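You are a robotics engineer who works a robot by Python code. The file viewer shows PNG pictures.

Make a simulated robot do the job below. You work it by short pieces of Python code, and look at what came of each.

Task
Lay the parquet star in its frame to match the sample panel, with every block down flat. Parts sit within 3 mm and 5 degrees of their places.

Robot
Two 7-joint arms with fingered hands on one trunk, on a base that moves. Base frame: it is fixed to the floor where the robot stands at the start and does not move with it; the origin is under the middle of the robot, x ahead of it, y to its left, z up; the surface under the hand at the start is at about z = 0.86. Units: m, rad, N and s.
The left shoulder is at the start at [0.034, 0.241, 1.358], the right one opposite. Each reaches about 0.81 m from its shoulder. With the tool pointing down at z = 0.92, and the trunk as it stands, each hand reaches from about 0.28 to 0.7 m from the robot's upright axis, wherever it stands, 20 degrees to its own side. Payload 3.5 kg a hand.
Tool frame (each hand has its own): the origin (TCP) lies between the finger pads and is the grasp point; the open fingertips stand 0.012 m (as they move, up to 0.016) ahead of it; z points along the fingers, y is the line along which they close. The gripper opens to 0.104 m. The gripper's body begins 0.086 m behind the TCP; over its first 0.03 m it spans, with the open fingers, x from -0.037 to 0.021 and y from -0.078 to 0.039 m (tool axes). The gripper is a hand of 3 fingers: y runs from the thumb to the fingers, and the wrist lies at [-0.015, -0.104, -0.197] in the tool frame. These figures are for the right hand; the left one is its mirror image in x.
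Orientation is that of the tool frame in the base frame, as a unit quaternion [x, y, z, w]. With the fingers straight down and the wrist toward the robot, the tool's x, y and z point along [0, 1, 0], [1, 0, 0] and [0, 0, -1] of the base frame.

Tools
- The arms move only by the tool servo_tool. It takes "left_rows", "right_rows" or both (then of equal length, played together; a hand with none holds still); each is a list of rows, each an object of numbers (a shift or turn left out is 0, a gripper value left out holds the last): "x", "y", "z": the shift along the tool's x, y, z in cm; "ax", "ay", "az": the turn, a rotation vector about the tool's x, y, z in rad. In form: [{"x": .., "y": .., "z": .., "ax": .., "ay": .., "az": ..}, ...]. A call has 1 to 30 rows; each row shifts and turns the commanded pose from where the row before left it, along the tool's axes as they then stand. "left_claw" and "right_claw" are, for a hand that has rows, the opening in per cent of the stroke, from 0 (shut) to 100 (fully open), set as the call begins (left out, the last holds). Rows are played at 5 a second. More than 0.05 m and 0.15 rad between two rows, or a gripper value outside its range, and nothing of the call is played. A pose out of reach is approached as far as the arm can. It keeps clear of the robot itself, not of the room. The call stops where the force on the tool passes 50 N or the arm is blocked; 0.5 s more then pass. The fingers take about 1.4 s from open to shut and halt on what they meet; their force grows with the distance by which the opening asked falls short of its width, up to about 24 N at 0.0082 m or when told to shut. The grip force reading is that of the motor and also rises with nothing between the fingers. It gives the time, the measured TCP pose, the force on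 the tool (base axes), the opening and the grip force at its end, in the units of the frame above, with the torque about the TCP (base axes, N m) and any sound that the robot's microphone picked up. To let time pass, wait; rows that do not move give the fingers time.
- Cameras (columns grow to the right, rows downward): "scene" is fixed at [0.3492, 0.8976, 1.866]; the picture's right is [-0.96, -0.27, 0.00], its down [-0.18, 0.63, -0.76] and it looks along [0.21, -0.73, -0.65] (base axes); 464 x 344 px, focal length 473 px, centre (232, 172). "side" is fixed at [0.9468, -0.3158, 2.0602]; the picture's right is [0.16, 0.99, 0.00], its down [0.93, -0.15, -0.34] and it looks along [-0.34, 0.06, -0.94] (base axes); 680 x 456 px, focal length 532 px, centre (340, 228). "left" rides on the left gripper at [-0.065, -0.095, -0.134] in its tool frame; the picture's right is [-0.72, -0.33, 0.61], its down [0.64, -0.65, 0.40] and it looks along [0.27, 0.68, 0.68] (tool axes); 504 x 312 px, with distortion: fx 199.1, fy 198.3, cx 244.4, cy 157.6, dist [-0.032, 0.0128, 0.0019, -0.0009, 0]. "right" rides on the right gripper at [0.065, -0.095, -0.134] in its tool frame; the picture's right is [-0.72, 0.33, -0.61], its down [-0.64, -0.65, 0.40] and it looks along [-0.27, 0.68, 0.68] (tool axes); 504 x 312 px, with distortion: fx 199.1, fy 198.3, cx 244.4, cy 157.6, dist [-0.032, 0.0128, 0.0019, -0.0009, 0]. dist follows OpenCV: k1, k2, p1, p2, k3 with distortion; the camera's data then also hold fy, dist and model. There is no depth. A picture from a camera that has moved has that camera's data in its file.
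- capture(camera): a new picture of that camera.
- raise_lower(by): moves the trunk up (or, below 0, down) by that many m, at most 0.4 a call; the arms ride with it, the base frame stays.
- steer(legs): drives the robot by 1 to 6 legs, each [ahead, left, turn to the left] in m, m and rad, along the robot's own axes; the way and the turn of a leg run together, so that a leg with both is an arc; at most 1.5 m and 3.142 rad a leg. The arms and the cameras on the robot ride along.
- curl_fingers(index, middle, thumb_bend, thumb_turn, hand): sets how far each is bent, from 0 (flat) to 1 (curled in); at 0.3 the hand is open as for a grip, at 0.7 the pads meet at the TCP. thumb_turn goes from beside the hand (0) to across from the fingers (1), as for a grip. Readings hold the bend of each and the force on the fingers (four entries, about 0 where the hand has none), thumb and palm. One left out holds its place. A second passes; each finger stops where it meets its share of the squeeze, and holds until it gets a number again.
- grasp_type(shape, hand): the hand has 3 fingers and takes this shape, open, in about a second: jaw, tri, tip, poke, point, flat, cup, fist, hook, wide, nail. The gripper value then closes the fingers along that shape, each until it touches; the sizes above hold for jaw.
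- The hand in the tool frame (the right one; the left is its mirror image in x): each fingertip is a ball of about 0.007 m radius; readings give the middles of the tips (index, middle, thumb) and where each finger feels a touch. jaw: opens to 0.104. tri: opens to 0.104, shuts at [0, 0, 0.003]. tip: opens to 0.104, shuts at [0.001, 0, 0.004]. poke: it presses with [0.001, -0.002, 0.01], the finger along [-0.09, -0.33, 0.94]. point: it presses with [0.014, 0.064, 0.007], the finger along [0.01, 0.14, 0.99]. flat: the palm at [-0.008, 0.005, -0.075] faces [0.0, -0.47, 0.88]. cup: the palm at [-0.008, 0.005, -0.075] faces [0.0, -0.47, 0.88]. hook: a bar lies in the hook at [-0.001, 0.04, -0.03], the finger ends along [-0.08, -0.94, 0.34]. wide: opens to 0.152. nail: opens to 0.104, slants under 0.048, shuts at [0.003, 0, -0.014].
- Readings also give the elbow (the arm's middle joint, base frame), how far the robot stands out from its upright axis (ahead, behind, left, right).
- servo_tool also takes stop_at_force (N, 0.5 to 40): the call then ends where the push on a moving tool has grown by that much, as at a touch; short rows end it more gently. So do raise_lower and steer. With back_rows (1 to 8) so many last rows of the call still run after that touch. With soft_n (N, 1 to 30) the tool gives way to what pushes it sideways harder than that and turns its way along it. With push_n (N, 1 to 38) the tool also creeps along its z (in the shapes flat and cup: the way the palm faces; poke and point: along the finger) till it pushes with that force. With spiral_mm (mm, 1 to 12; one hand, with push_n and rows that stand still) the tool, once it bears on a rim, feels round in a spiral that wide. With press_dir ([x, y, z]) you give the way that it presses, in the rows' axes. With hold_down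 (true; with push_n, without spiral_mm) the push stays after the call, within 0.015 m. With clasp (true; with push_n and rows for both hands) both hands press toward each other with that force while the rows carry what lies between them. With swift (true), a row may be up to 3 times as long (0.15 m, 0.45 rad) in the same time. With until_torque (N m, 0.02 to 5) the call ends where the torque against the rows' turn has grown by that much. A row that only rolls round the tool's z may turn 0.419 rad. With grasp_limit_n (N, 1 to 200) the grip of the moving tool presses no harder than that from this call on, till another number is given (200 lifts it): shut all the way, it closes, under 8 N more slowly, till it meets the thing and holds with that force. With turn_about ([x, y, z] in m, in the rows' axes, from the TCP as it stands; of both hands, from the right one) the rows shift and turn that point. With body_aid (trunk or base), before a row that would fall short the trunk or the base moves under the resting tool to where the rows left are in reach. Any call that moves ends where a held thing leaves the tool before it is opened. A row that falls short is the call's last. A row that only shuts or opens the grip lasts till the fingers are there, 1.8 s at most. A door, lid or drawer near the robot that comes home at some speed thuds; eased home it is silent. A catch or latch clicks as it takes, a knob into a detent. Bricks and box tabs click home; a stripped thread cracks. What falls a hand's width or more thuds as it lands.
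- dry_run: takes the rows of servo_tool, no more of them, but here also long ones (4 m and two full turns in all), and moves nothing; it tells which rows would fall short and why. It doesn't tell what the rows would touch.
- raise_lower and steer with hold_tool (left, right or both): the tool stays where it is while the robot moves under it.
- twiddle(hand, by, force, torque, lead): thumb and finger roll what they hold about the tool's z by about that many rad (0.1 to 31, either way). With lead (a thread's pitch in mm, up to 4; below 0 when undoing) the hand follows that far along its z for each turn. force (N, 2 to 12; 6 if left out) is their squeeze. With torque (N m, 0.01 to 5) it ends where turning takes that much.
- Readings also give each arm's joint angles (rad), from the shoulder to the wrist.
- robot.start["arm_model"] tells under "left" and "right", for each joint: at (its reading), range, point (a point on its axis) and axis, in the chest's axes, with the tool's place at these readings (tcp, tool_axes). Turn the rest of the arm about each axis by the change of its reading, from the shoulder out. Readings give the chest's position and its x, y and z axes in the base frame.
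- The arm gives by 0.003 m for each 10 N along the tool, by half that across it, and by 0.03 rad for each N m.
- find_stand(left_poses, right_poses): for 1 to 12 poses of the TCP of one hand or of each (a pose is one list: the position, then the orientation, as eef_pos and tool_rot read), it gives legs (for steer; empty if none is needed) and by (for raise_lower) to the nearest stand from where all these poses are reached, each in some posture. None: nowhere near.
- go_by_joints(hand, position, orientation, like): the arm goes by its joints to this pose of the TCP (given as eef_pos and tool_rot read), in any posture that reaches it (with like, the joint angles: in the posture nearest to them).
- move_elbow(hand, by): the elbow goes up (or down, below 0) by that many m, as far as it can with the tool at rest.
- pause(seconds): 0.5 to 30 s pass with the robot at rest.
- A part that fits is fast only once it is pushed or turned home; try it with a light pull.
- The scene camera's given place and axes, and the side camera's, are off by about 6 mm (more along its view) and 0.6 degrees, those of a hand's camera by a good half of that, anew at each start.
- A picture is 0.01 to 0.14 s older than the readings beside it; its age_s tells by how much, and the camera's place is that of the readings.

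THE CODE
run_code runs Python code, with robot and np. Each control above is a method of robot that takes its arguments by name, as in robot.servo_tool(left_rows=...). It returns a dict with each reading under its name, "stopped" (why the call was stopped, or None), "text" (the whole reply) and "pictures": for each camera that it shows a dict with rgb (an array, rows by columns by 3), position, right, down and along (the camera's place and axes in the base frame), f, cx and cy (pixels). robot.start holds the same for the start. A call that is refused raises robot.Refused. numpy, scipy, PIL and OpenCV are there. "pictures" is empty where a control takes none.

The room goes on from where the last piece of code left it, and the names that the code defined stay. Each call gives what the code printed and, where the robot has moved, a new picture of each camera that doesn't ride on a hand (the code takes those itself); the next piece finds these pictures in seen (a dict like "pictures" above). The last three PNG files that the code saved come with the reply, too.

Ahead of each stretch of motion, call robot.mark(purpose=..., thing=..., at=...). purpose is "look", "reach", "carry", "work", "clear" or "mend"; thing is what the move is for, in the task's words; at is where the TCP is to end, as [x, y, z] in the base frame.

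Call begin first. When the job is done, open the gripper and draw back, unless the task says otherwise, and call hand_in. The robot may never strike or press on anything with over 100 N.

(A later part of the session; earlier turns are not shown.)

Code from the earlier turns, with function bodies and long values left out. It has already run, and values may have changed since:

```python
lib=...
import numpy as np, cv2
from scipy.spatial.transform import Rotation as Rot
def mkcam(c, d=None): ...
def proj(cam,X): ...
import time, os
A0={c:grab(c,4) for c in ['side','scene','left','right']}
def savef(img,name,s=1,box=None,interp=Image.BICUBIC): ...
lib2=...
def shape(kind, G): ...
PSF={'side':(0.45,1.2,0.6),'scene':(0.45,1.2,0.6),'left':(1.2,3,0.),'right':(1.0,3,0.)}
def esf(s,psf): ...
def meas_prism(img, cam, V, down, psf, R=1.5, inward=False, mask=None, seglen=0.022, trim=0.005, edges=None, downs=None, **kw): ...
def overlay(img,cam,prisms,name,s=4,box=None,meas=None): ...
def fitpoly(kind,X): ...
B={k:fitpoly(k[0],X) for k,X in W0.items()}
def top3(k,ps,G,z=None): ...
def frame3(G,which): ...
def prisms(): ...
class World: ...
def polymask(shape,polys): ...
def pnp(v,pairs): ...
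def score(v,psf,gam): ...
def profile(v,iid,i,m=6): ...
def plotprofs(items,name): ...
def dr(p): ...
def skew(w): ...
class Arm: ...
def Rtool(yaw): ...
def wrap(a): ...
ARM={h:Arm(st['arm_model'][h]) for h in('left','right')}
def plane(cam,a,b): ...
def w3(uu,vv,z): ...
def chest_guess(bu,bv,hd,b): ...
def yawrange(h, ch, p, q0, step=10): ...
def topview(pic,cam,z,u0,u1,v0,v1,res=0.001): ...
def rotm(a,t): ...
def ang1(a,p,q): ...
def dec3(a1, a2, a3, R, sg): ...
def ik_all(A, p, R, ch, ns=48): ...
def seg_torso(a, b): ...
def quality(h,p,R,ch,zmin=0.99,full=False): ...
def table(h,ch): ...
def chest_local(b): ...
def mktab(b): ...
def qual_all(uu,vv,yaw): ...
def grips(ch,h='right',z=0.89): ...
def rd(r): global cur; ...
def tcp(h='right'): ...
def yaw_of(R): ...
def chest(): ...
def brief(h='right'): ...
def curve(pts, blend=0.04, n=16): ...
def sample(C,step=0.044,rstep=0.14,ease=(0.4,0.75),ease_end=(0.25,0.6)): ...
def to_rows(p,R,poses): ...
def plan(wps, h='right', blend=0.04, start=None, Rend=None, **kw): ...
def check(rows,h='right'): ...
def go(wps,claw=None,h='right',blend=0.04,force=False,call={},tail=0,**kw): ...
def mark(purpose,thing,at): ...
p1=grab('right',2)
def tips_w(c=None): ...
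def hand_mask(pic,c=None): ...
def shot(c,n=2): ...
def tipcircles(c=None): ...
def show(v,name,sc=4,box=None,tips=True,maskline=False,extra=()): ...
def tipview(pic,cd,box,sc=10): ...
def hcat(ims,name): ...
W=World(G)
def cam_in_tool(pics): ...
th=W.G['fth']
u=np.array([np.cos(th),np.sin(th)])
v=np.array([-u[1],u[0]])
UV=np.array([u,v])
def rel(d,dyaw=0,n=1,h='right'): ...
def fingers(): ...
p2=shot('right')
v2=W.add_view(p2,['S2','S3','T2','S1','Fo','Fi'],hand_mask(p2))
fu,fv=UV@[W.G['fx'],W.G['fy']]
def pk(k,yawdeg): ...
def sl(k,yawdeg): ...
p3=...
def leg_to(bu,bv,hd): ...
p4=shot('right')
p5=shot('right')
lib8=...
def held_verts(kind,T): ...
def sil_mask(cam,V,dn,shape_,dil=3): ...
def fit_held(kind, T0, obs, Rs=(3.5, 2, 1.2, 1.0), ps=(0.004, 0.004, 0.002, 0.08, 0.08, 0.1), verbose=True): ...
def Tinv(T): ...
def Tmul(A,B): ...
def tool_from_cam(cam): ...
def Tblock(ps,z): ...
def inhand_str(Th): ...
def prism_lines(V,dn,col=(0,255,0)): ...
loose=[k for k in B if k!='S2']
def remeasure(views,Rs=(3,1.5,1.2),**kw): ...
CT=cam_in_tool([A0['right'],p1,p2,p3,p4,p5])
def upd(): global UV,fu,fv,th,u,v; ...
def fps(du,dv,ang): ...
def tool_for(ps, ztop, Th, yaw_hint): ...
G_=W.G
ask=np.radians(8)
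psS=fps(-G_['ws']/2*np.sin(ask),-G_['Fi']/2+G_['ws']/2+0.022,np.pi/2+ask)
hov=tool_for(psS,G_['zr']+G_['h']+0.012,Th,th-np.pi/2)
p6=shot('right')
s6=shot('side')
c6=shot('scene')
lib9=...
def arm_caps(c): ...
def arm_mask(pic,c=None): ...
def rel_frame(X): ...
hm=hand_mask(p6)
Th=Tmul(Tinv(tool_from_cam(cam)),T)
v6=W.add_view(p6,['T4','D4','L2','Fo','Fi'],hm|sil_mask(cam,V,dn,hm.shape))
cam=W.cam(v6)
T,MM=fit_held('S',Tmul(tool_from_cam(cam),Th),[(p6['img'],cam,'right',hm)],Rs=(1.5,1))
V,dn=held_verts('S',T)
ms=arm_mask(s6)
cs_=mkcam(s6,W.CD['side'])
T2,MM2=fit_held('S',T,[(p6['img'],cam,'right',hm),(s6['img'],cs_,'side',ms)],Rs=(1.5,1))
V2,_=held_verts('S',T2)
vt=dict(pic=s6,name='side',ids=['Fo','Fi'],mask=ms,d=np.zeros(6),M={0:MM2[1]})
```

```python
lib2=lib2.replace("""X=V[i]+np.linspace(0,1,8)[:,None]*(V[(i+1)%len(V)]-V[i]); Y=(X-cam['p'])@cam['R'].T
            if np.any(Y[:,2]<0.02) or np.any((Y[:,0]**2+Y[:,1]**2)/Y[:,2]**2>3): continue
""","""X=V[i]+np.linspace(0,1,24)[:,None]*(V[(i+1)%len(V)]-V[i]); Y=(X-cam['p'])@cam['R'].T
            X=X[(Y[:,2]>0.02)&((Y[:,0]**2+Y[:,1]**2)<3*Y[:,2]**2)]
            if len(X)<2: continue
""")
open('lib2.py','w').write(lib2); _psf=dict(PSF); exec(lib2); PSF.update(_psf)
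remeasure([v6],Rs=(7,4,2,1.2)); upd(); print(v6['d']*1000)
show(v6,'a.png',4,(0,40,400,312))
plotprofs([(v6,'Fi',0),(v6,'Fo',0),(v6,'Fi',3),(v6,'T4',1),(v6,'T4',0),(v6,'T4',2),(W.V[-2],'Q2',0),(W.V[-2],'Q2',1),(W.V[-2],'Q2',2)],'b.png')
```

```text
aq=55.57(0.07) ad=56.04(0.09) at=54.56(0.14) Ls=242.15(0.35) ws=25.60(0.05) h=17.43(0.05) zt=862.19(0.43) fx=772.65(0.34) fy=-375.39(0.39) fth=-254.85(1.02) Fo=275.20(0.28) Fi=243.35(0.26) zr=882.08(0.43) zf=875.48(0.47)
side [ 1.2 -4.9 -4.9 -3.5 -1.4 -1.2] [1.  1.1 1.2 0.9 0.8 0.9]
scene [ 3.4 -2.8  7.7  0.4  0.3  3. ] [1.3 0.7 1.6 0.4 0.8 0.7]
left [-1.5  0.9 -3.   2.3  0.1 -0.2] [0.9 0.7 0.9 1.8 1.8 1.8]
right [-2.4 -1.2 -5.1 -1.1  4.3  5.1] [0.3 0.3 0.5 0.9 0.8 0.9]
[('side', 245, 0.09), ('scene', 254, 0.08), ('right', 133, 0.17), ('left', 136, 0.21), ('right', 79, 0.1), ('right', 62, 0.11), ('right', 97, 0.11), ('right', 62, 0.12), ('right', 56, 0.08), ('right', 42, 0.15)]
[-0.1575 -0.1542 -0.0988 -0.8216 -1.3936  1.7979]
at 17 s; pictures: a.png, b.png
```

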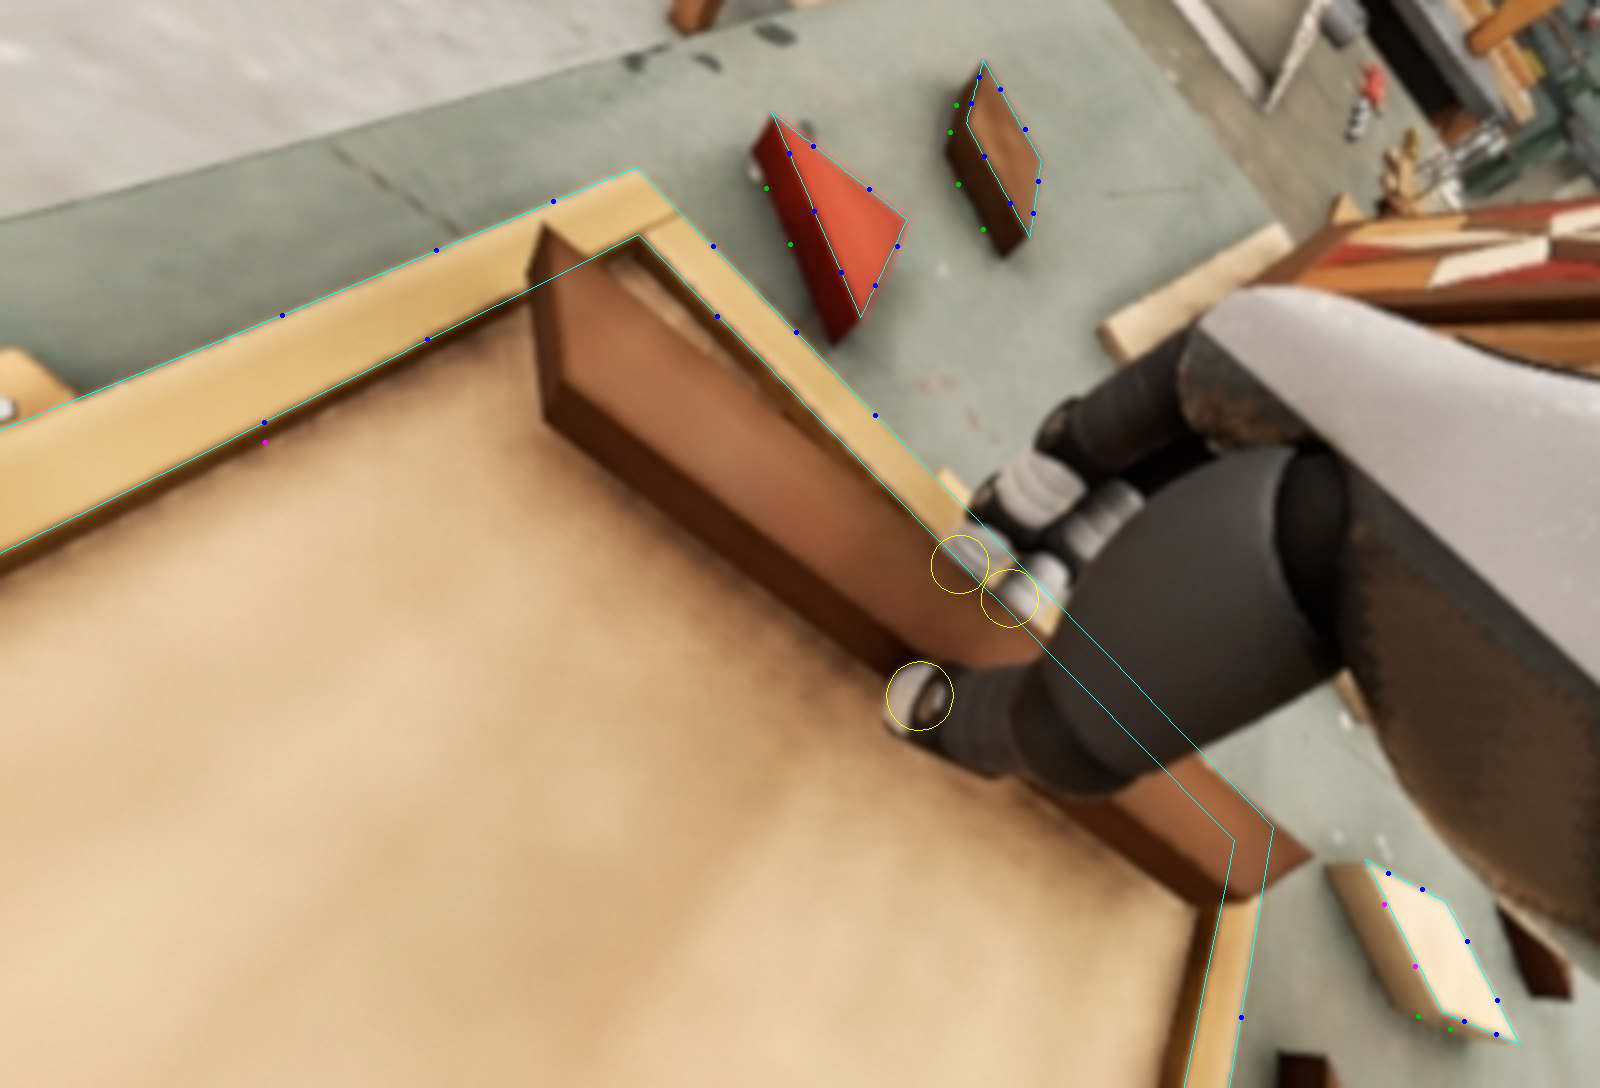

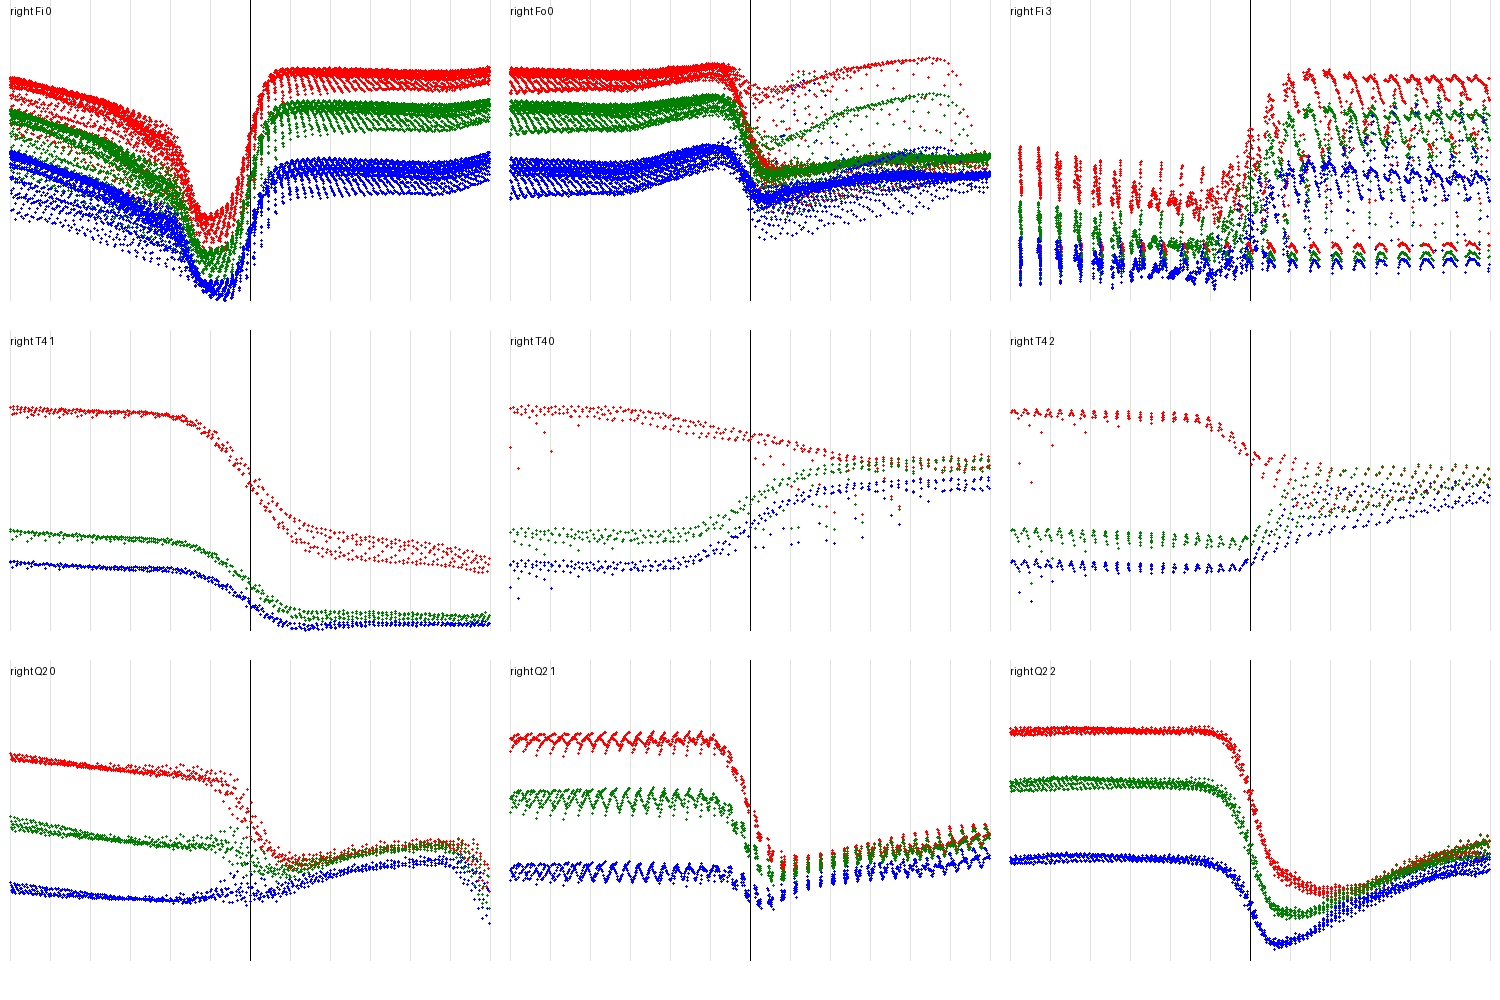

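```python
lib2=lib2.replace("""k=max(1,int(round((Le-2*trim)/seglen))); fr=np.linspace(trim/Le,1-trim/Le,k+1)
""","""ff=np.linspace(trim/Le,1-trim/Le,60); X=a+(b-a)*ff[:,None]; Y=(X-cam['p'])@cam['R'].T; okk=(Y[:,2]>0.03)&((Y[:,0]**2+Y[:,1]**2)<2.6*Y[:,2]**2)
        if okk.sum()<3: continue
        ff=ff[okk]; sl_=np.r_[0,np.cumsum(np.linalg.norm(np.diff(proj(cam,X[okk]),axis=0),axis=1))]
        k=max(1,int(round(sl_[-1]/(13. if cam['dist'] is not None else 10.)))); fr=np.interp(np.linspace(0,sl_[-1],k+1),sl_,ff)
""")
open('lib2.py','w').write(lib2); _psf=dict(PSF); exec(lib2); PSF.update(_psf)
lib=lib.replace("""    return dict(R=R,p=p,f=c['f'],fy=c.get('fy',c['f']),cx=c['cx'],cy=c['cy'],dist=c.get('dist',None))""",
"""    k=KI if c.get('dist',None) is not None else np.zeros(3)
    return dict(R=R,p=p,f=c['f']*(1+k[2]),fy=c.get('fy',c['f'])*(1+k[2]),cx=c['cx']+k[0],cy=c['cy']+k[1],dist=c.get('dist',None))""")
KI=np.zeros(3); open('lib.py','w').write(lib); exec(lib)
t0=time.time(); remeasure(W.V,Rs=(1.5,)); print(time.time()-t0)
def cost():
    c=0
    for vv in W.V:
        z=np.array([q['r']/q['sd'] for m in vv['M'].values() for q in m]); c+=np.sum(4*np.log(1+(z/2)**2))+np.sum((vv['d']/vv['vs'])**2)
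    return c
for k in [(0,0,0),(0.5,0.5,0),(-0.5,-0.5,0),(0.5,-0.5,0),(-0.5,0.5,0),(0,0,0.003),(0,0,-0.003)]:
    KI=np.array(k,float); W.solve(iters=3); print(k,round(cost(),1),(W.CD['right']*1000).round(1),round(W.G['Ls']*1000,2),round(W.G['zt']*1000,2))
KI=np.zeros(3); W.solve(iters=3)
```

```text
aq=55.53(0.07) ad=55.75(0.08) at=54.69(0.10) Ls=242.21(0.34) ws=25.70(0.05) h=17.45(0.05) zt=862.19(0.43) fx=772.70(0.34) fy=-375.45(0.38) fth=-254.70(1.03) Fo=275.24(0.28) Fi=243.29(0.25) zr=881.94(0.43) zf=873.71(0.47)
side [ 1.2 -5.3 -5.1 -3.9 -1.5 -1.2] [1.  1.1 1.2 0.9 0.8 0.9]
scene [ 3.  -3.   7.6  0.3  0.5  2.9] [1.4 0.8 1.7 0.5 0.8 0.7]
left [-1.3  0.8 -3.1  2.3 -0.2  0.3] [0.9 0.7 0.9 1.8 1.8 1.8]
right [-2.3 -1.  -5.1 -0.7  4.1  5. ] [0.3 0.3 0.5 0.9 0.8 0.9]
[('side', 288, 0.1), ('scene', 169, 0.08), ('right', 118, 0.16), ('left', 124, 0.2), ('right', 114, 0.09), ('right', 83, 0.13), ('right', 91, 0.1), ('right', 71, 0.13), ('right', 95, 0.11), ('right', 65, 0.07)]
6.421386003494263
(0, 0, 0) 1779.9 [-2.3 -1.  -5.1 -0.7  4.1  5.1] 242.23 862.19
(0.5, 0.5, 0) 1823.9 [-2.  -0.6 -5.4 -1.5  5.2  5. ] 242.09 862.32
(-0.5, -0.5, 0) 1863.6 [-2.7 -1.5 -4.8  0.1  3.5  5. ] 242.41 862.07
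(0.5, -0.5, 0) 1921.6 [-2.3 -1.3 -5.3  0.8  6.3  4.7] 242.35 862.22
(-0.5, 0.5, 0) 1933.7 [-2.9 -0.8 -5.1 -1.9  3.4  4.5] 242.0 862.45
(0, 0, 0.003) 1878.7 [-2.5 -0.9 -5.6 -0.2  4.7  4.5] 242.2 862.29
(0, 0, -0.003) 1839.5 [-2.3 -1.1 -4.6 -1.   3.8  4.9] 242.32 862.16
at 17 s; pictures: none, as the robot has not moved
```

```python
upd()
cam=W.cam(v6); T,MM=fit_held('S',Tmul(tool_from_cam(cam),Th),[(p6['img'],cam,'right',hm)],Rs=(3,1.5,1)); V,dn=held_verts('S',T); print(rel_frame(V),V[:,2], 'half',W.G['Fi']*500)
cs_=mkcam(s6,W.CD['side']); cc_=mkcam(c6,W.CD['scene'])
T2,MM2=fit_held('S',T,[(p6['img'],cam,'right',hm),(s6['img'],cs_,'side',ms),(c6['img'],cc_,'scene',arm_mask(c6))],Rs=(1.5,1)); V2,dn2=held_verts('S',T2); print(rel_frame(V2),V2[:,2])
print(inhand_str(Tmul(Tinv(tool_from_cam(cam)),T))); print(inhand_str(Tmul(Tinv(tool_from_cam(cam)),T2)))
vt=dict(pic=p6,name='right',ids=['Fo','Fi'],mask=hm,d=v6['d'],M={0:MM2[0]}); show(vt,'a.png',6,(110,70,350,290),extra=prism_lines(V2,dn2))
vt=dict(pic=s6,name='side',ids=['Fo','Fi'],mask=ms,d=np.zeros(6),M={0:MM2[1]}); i1=show(vt,'b.png',8,(225,270,290,410),extra=prism_lines(V2,dn2))
vt=dict(pic=c6,name='scene',ids=['Fo','Fi'],mask=ms,d=np.zeros(6),M={0:MM2[2]}); i2=show(vt,'b.png',10,(185,90,275,145),extra=prism_lines(V2,dn2)); hcat([i1,i2],'b.png')
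```

```text
held n [36] mad 0.62 sd [0.2 0.2 0.3] [0.23 0.22 0.15]
[[  92.7693  -60.9131]
 [ -96.6384  -83.7373]
 [-119.1248 -112.3662]
 [ 121.3943  -83.383 ]] [0.9108 0.9134 0.913  0.9098] half 121.6462438156493
   held n [36, 11, 6] mad 0.71 sd [0.17 0.12 0.18] [0.24 0.14 0.09]
[[  93.7256  -62.6492]
 [ -95.8419  -83.4408]
 [-118.6424 -111.8223]
 [ 122.0796  -85.4201]] [0.9079 0.9138 0.9136 0.9062]
in hand mm [-1.52 -2.5  -4.04] tilt(x,y) [1.   1.57] ang 179.40
in hand mm [-0.9  -1.68 -2.67] tilt(x,y) [1.98 2.07] ang 178.74
at 17 s; pictures: a.png, b.png
```

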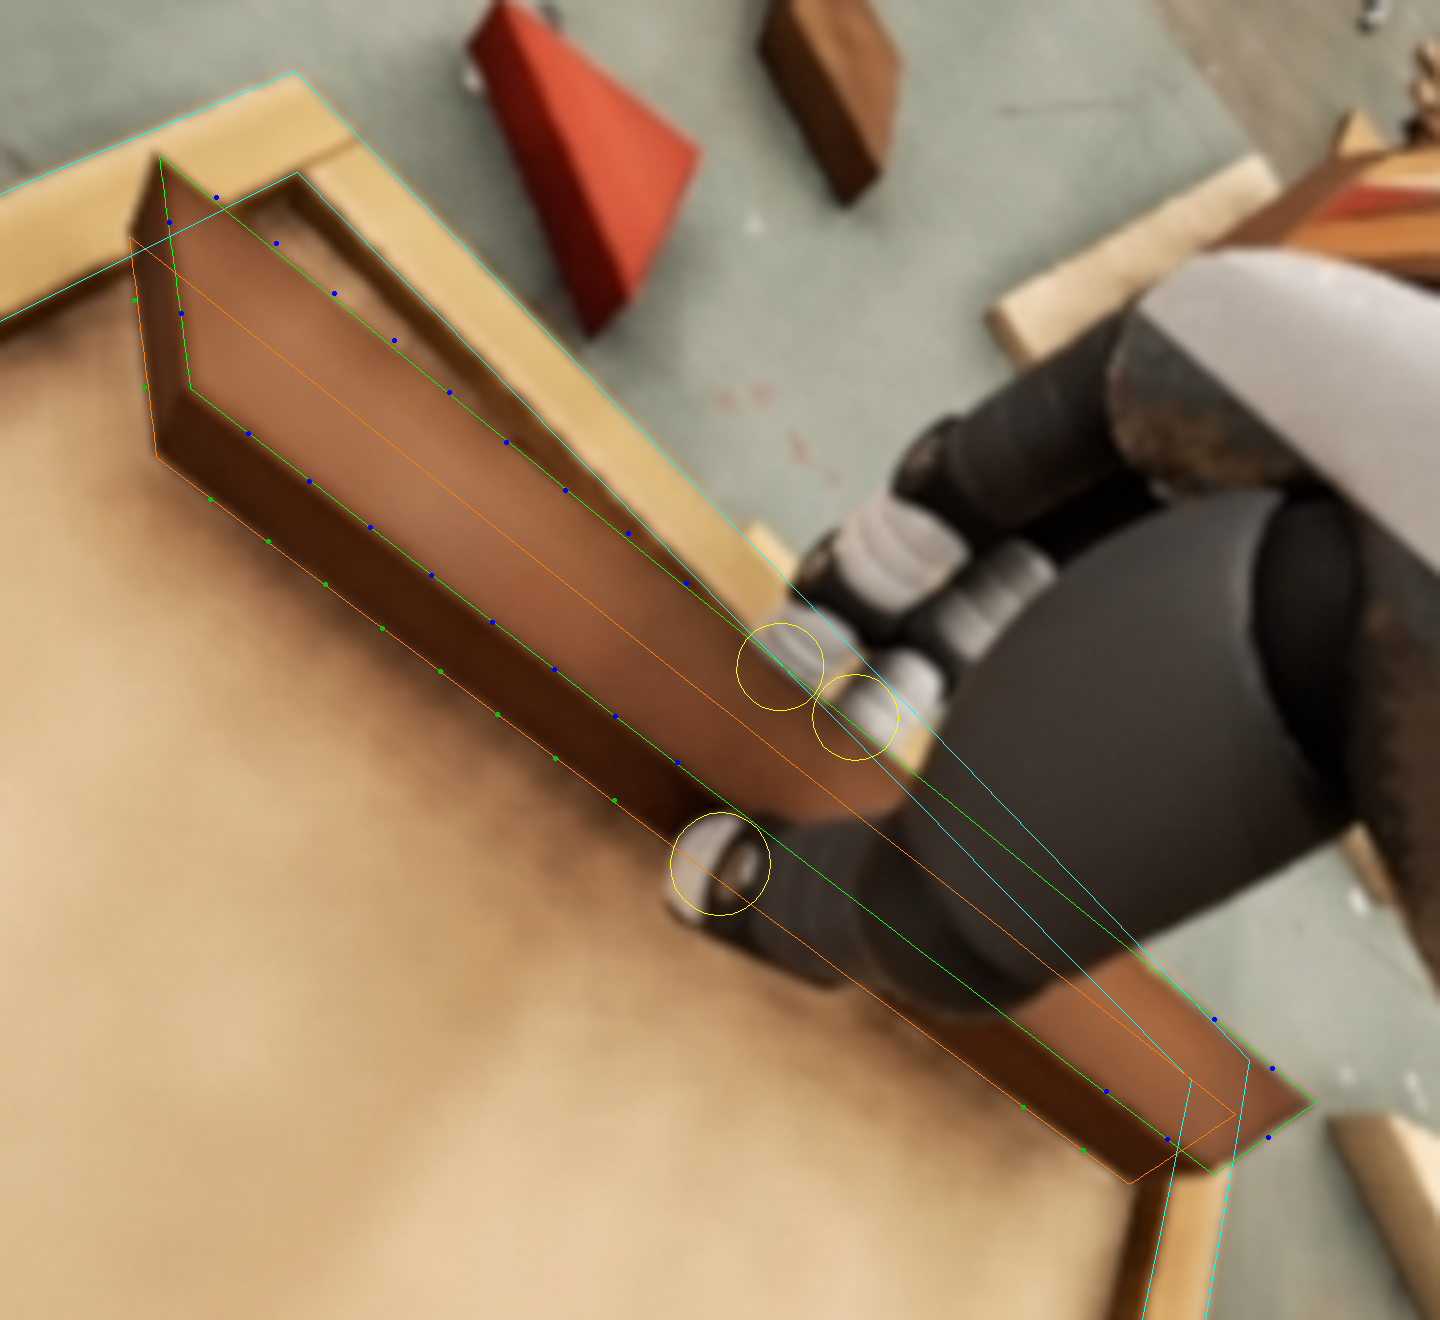

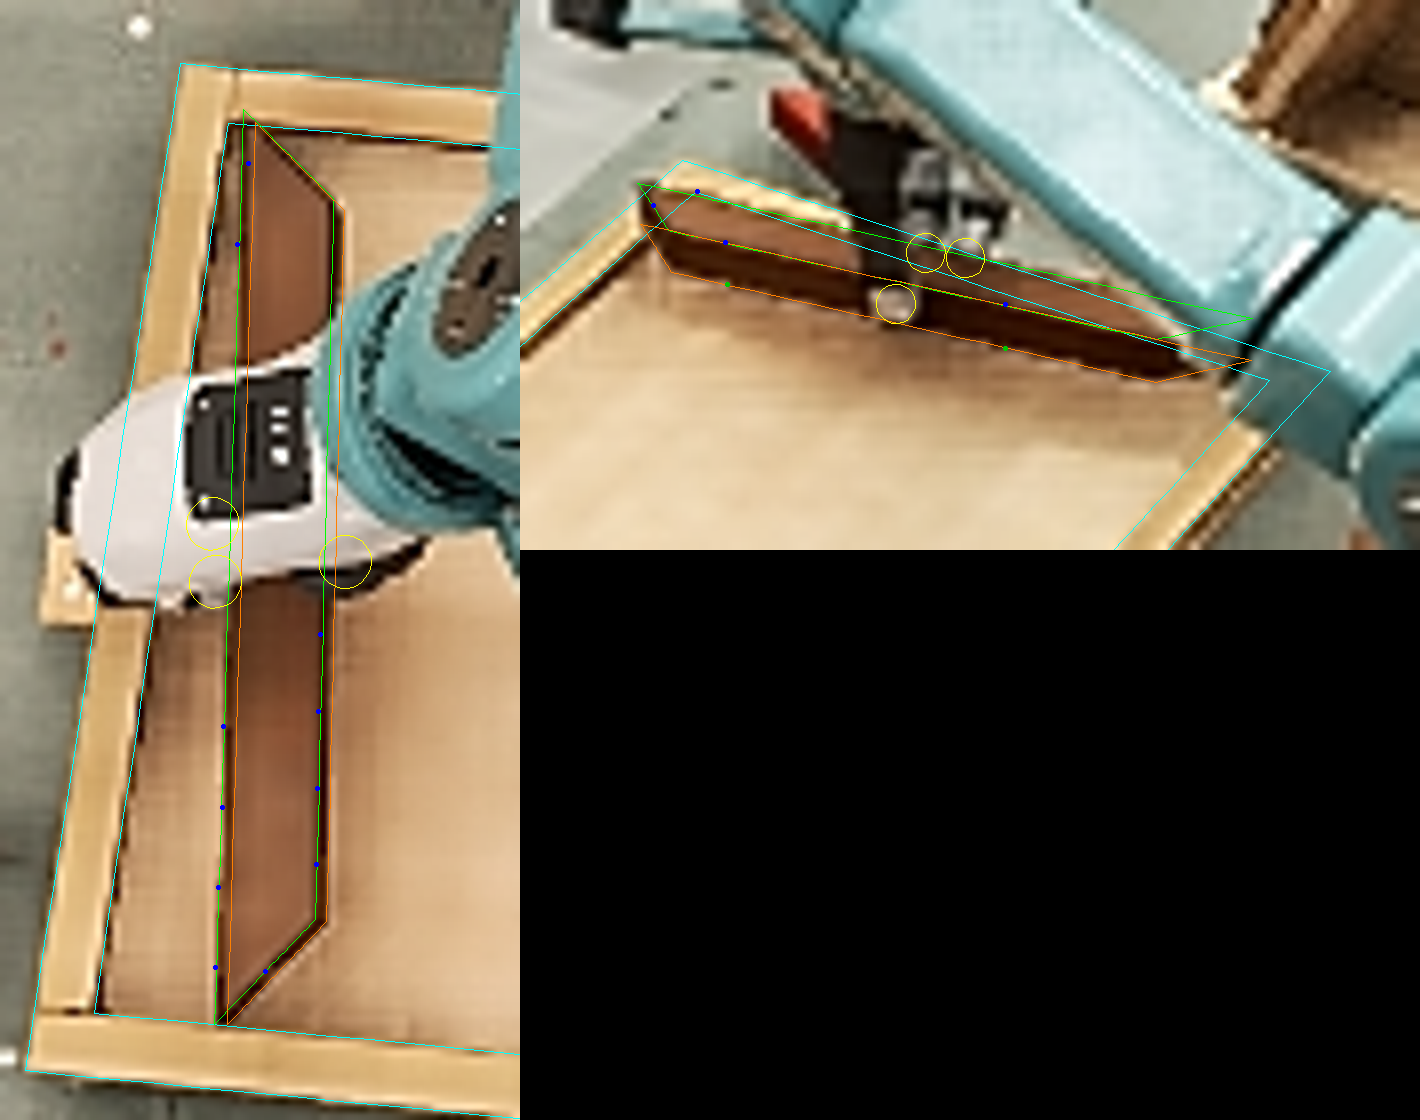

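```python
def tv(du,dv,dz): return np.r_[du*u+dv*v,dz]
rows=rel(tv(-0.0016,0.001,-0.005))+rel([0,0,-0.009],n=2)+rel([0,0,-0.009],n=6)
r=rd(robot.servo_tool(right_rows=rows,stop_at_force=3.0)); brief(); fingers()
p7=shot('right'); s7=shot('side'); c7=shot('scene')
def fit_all(kind,Th,p,s=None,c=None,vv=None,Rs=(3,1.5,1),**kw):
    cam=W.cam(vv) if vv is not None else mkcam(p,W.CD['right']); obs=[(p['img'],cam,'right',hand_mask(p))]
    for q in (s,c):
        if q is not None: obs.append((q['img'],mkcam(q,W.CD[q['name']]),q['name'],arm_mask(q)))
    T,MM=fit_held(kind,Tmul(tool_from_cam(cam),Th),obs,Rs=Rs,**kw); Th2=Tmul(Tinv(tool_from_cam(cam)),T); print('  ',inhand_str(Th2)); return T,Th2,MM
Th=Tmul(Tinv(tool_from_cam(W.cam(v6))),T2)
T,Th,MM=fit_all('S',Th,p7,s7,c7,Rs=(5,3,1.5,1)); V,dn=held_verts('S',T); print(rel_frame(V),V[:,2])
v7=W.add_view(p7,['T4','D4','L2','Fo','Fi'],hand_mask(p7)|sil_mask(mkcam(p7,W.CD['right']),V,dn,(312,504)))
show(v7,'a.png',4,(0,40,400,312),extra=prism_lines(V,dn))
```

```text
t=19.5 stop=stopped in row 9 (right hand): the force on the tool changed by as much as was asked; the commanded pose now lies on the row's line, as far along as the tool got uv=[ 0.8419 -0.2555] z=0.8886 yaw=-82.63 tilt=[-0.12 -0.11] F=[-0.3, -0.5, 1.1] gap=0.0197 gf=8.1 elbow=[ 0.547 -0.142  1.   ] q=[ 0.27  0.56  0.8   1.46 -0.39 -1.81  1.21]
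   > right_touch: [[0.0051, 0.0101, 0.0043], [-0.0113, 0.0111, 0.0032], [-0.0005, -0.0149, 0.0024]]
   > stopped in row 9 (right hand): the force on the tool changed by as much as was asked; the commanded pose now lies on the row's line, as far along as the tool got
    ['right_bend: [0.64, 0.64, 0.61, 1.0]', 'right_finger forces: [4.8, 2.6, 0.1, 0.0, 7.3, 0.1]', 'right_fingertips: [[0.0051, 0.0149, 0.0041], [-0.0102, 0.0157, 0.0028], [-0.0003, -0.0211, 0.0034]]', 'right_touch: [[0.0051, 0.0101, 0.0043], [-0.0113, 0.0111, 0.0032], [-0.0005, -0.0149, 0.0024]]']
   held n [37, 11, 10] mad 0.67 sd [0.14 0.19 0.31] [0.2  0.23 0.15]
   in hand mm [-1.56 -1.88 -2.73] tilt(x,y) [-0.12  0.98] ang -178.84
[[  91.1786  -57.1938]
 [ -97.4656  -85.7382]
 [-119.0651 -115.0398]
 [ 120.4844  -78.7927]] [0.8918 0.8907 0.8902 0.8916]
at 20 s; pictures: scene, side, a.png
```

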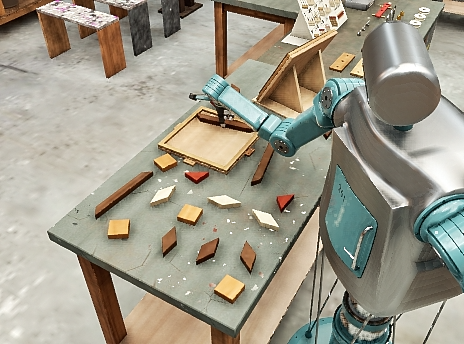

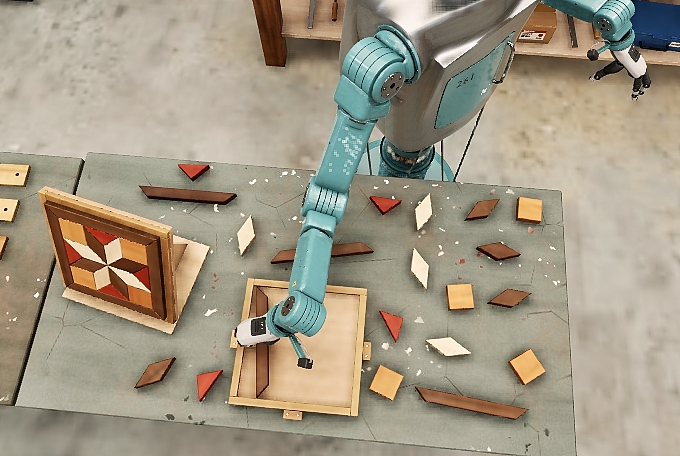

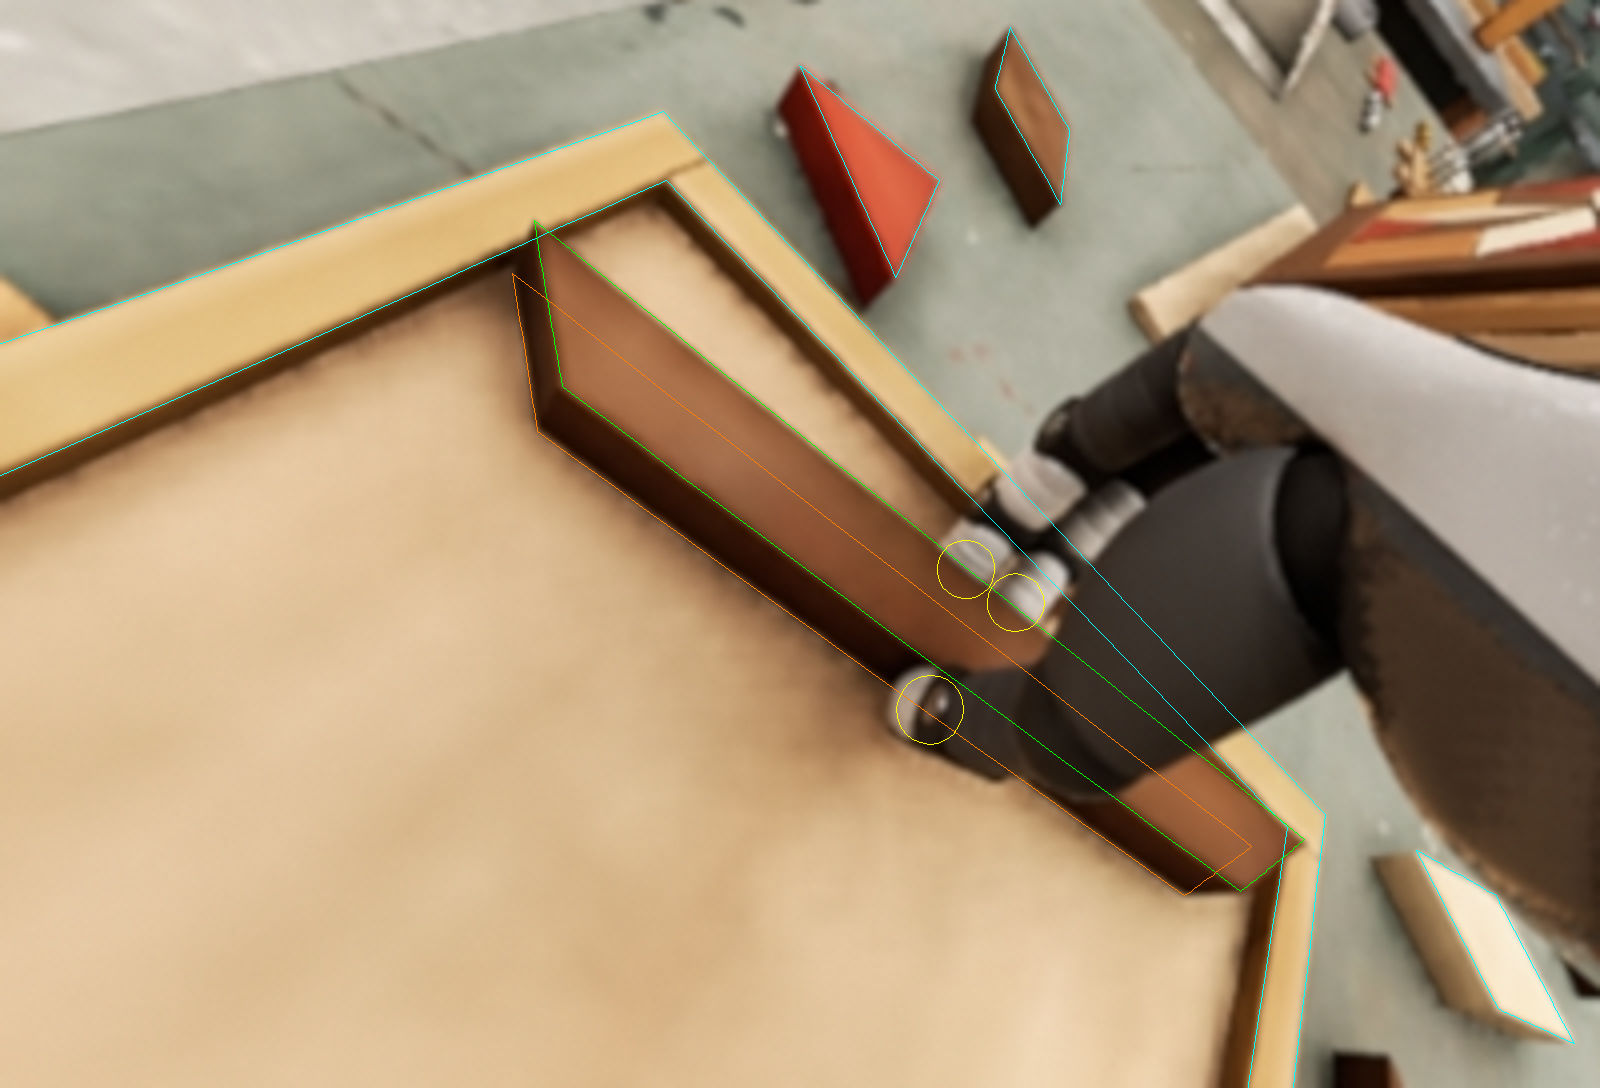

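```python
def poses_rows(poses,start=None):
    p,R=start or tcp(); return to_rows(p,R,poses)
p,R=tcp(); yw=yaw_of(R)
mark('work','border strip',p+tv(0,-0.03,0.0035))
Rt=lambda yw,a:Rtool(yw)@Rot.from_rotvec([a,0,0]).as_matrix()
rows=poses_rows([(p,R),(p,R),(p+[0,0,0.0018],Rt(yw,-0.045)),(p+[0,0,0.0037],Rt(yw,-0.087))]); print(check(rows))
r=rd(robot.servo_tool(right_rows=rows,right_claw=34)); brief(); fingers(); print(tips_w()[:,2],rel_frame(tips_w()))
rows=rel(tv(0,-0.024,0),n=5)+rel(tv(0,-0.012,0),n=6); print(check(rows))
if tips_w()[:2,2].min()>0.8892:
    r=rd(robot.servo_tool(right_rows=rows,stop_at_force=3.0)); brief(); fingers(); print(tips_w()[:,2],rel_frame(tips_w()))
p8=shot('right'); s8=shot('side'); savef(p8['img'],'a.png',4,(0,40,400,312)); savef(s8['img'],'b.png',6,(215,265,385,430))
```

```text
every row is in reach
t=21.8 stop=None uv=[ 0.8422 -0.2557] z=0.8914 yaw=-82.75 tilt=[-4.9   0.66] F=[0.1, 0.4, -0.2] gap=0.0350 gf=0.0 elbow=[ 0.543 -0.14   0.998] q=[ 0.26  0.56  0.75  1.48 -0.45 -1.81  1.24]
    ['right_bend: [0.57, 0.56, 0.55, 1.0]', 'right_finger forces: [0.0, 0.0, 0.0, 0.1, 0.0, 0.0]', 'right_fingertips: [[0.0056, 0.0243, 0.0035], [-0.0123, 0.0251, 0.0041], [-0.0001, -0.025, 0.0031]]']
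[0.89   0.8895 0.8862] [[   8.4821 -110.6723]
 [  -9.1681 -113.7722]
 [  -3.3742  -62.6329]]
every row is in reach
t=24.5 stop=stopped in row 11 (right hand): the force on the tool changed by as much as was asked; the commanded pose now lies on the row's line, as far along as the tool got uv=[ 0.8416 -0.2867] z=0.8929 yaw=-82.75 tilt=[-4.9   0.66] F=[0.9, 4.4, 0.0] gap=0.0340 gf=0.0 elbow=[ 0.543 -0.153  1.001] q=[ 0.22  0.59  0.81  1.44 -0.42 -1.76  1.21]
   > right_touch: [-, -, [-0.0018, -0.0219, 0.0038]]
   > stopped in row 11 (right hand): the force on the tool changed by as much as was asked; the commanded pose now lies on the row's line, as far along as the tool got
    ['right_bend: [0.57, 0.56, 0.57, 1.0]', 'right_finger forces: [0.1, 0.1, 0.0, 0.0, 3.5, 0.0]', 'right_fingertips: [[0.0056, 0.0243, 0.0035], [-0.0123, 0.0251, 0.0041], [0.0003, -0.0276, 0.0036]]', 'right_touch: [-, -, [-0.0018, -0.0219, 0.0038]]']
[0.8915 0.891  0.8869] [[   7.8616 -141.6274]
 [  -9.7886 -144.7272]
 [  -3.9195  -91.0106]]
at 25 s; pictures: scene, side, a.png, b.png
```

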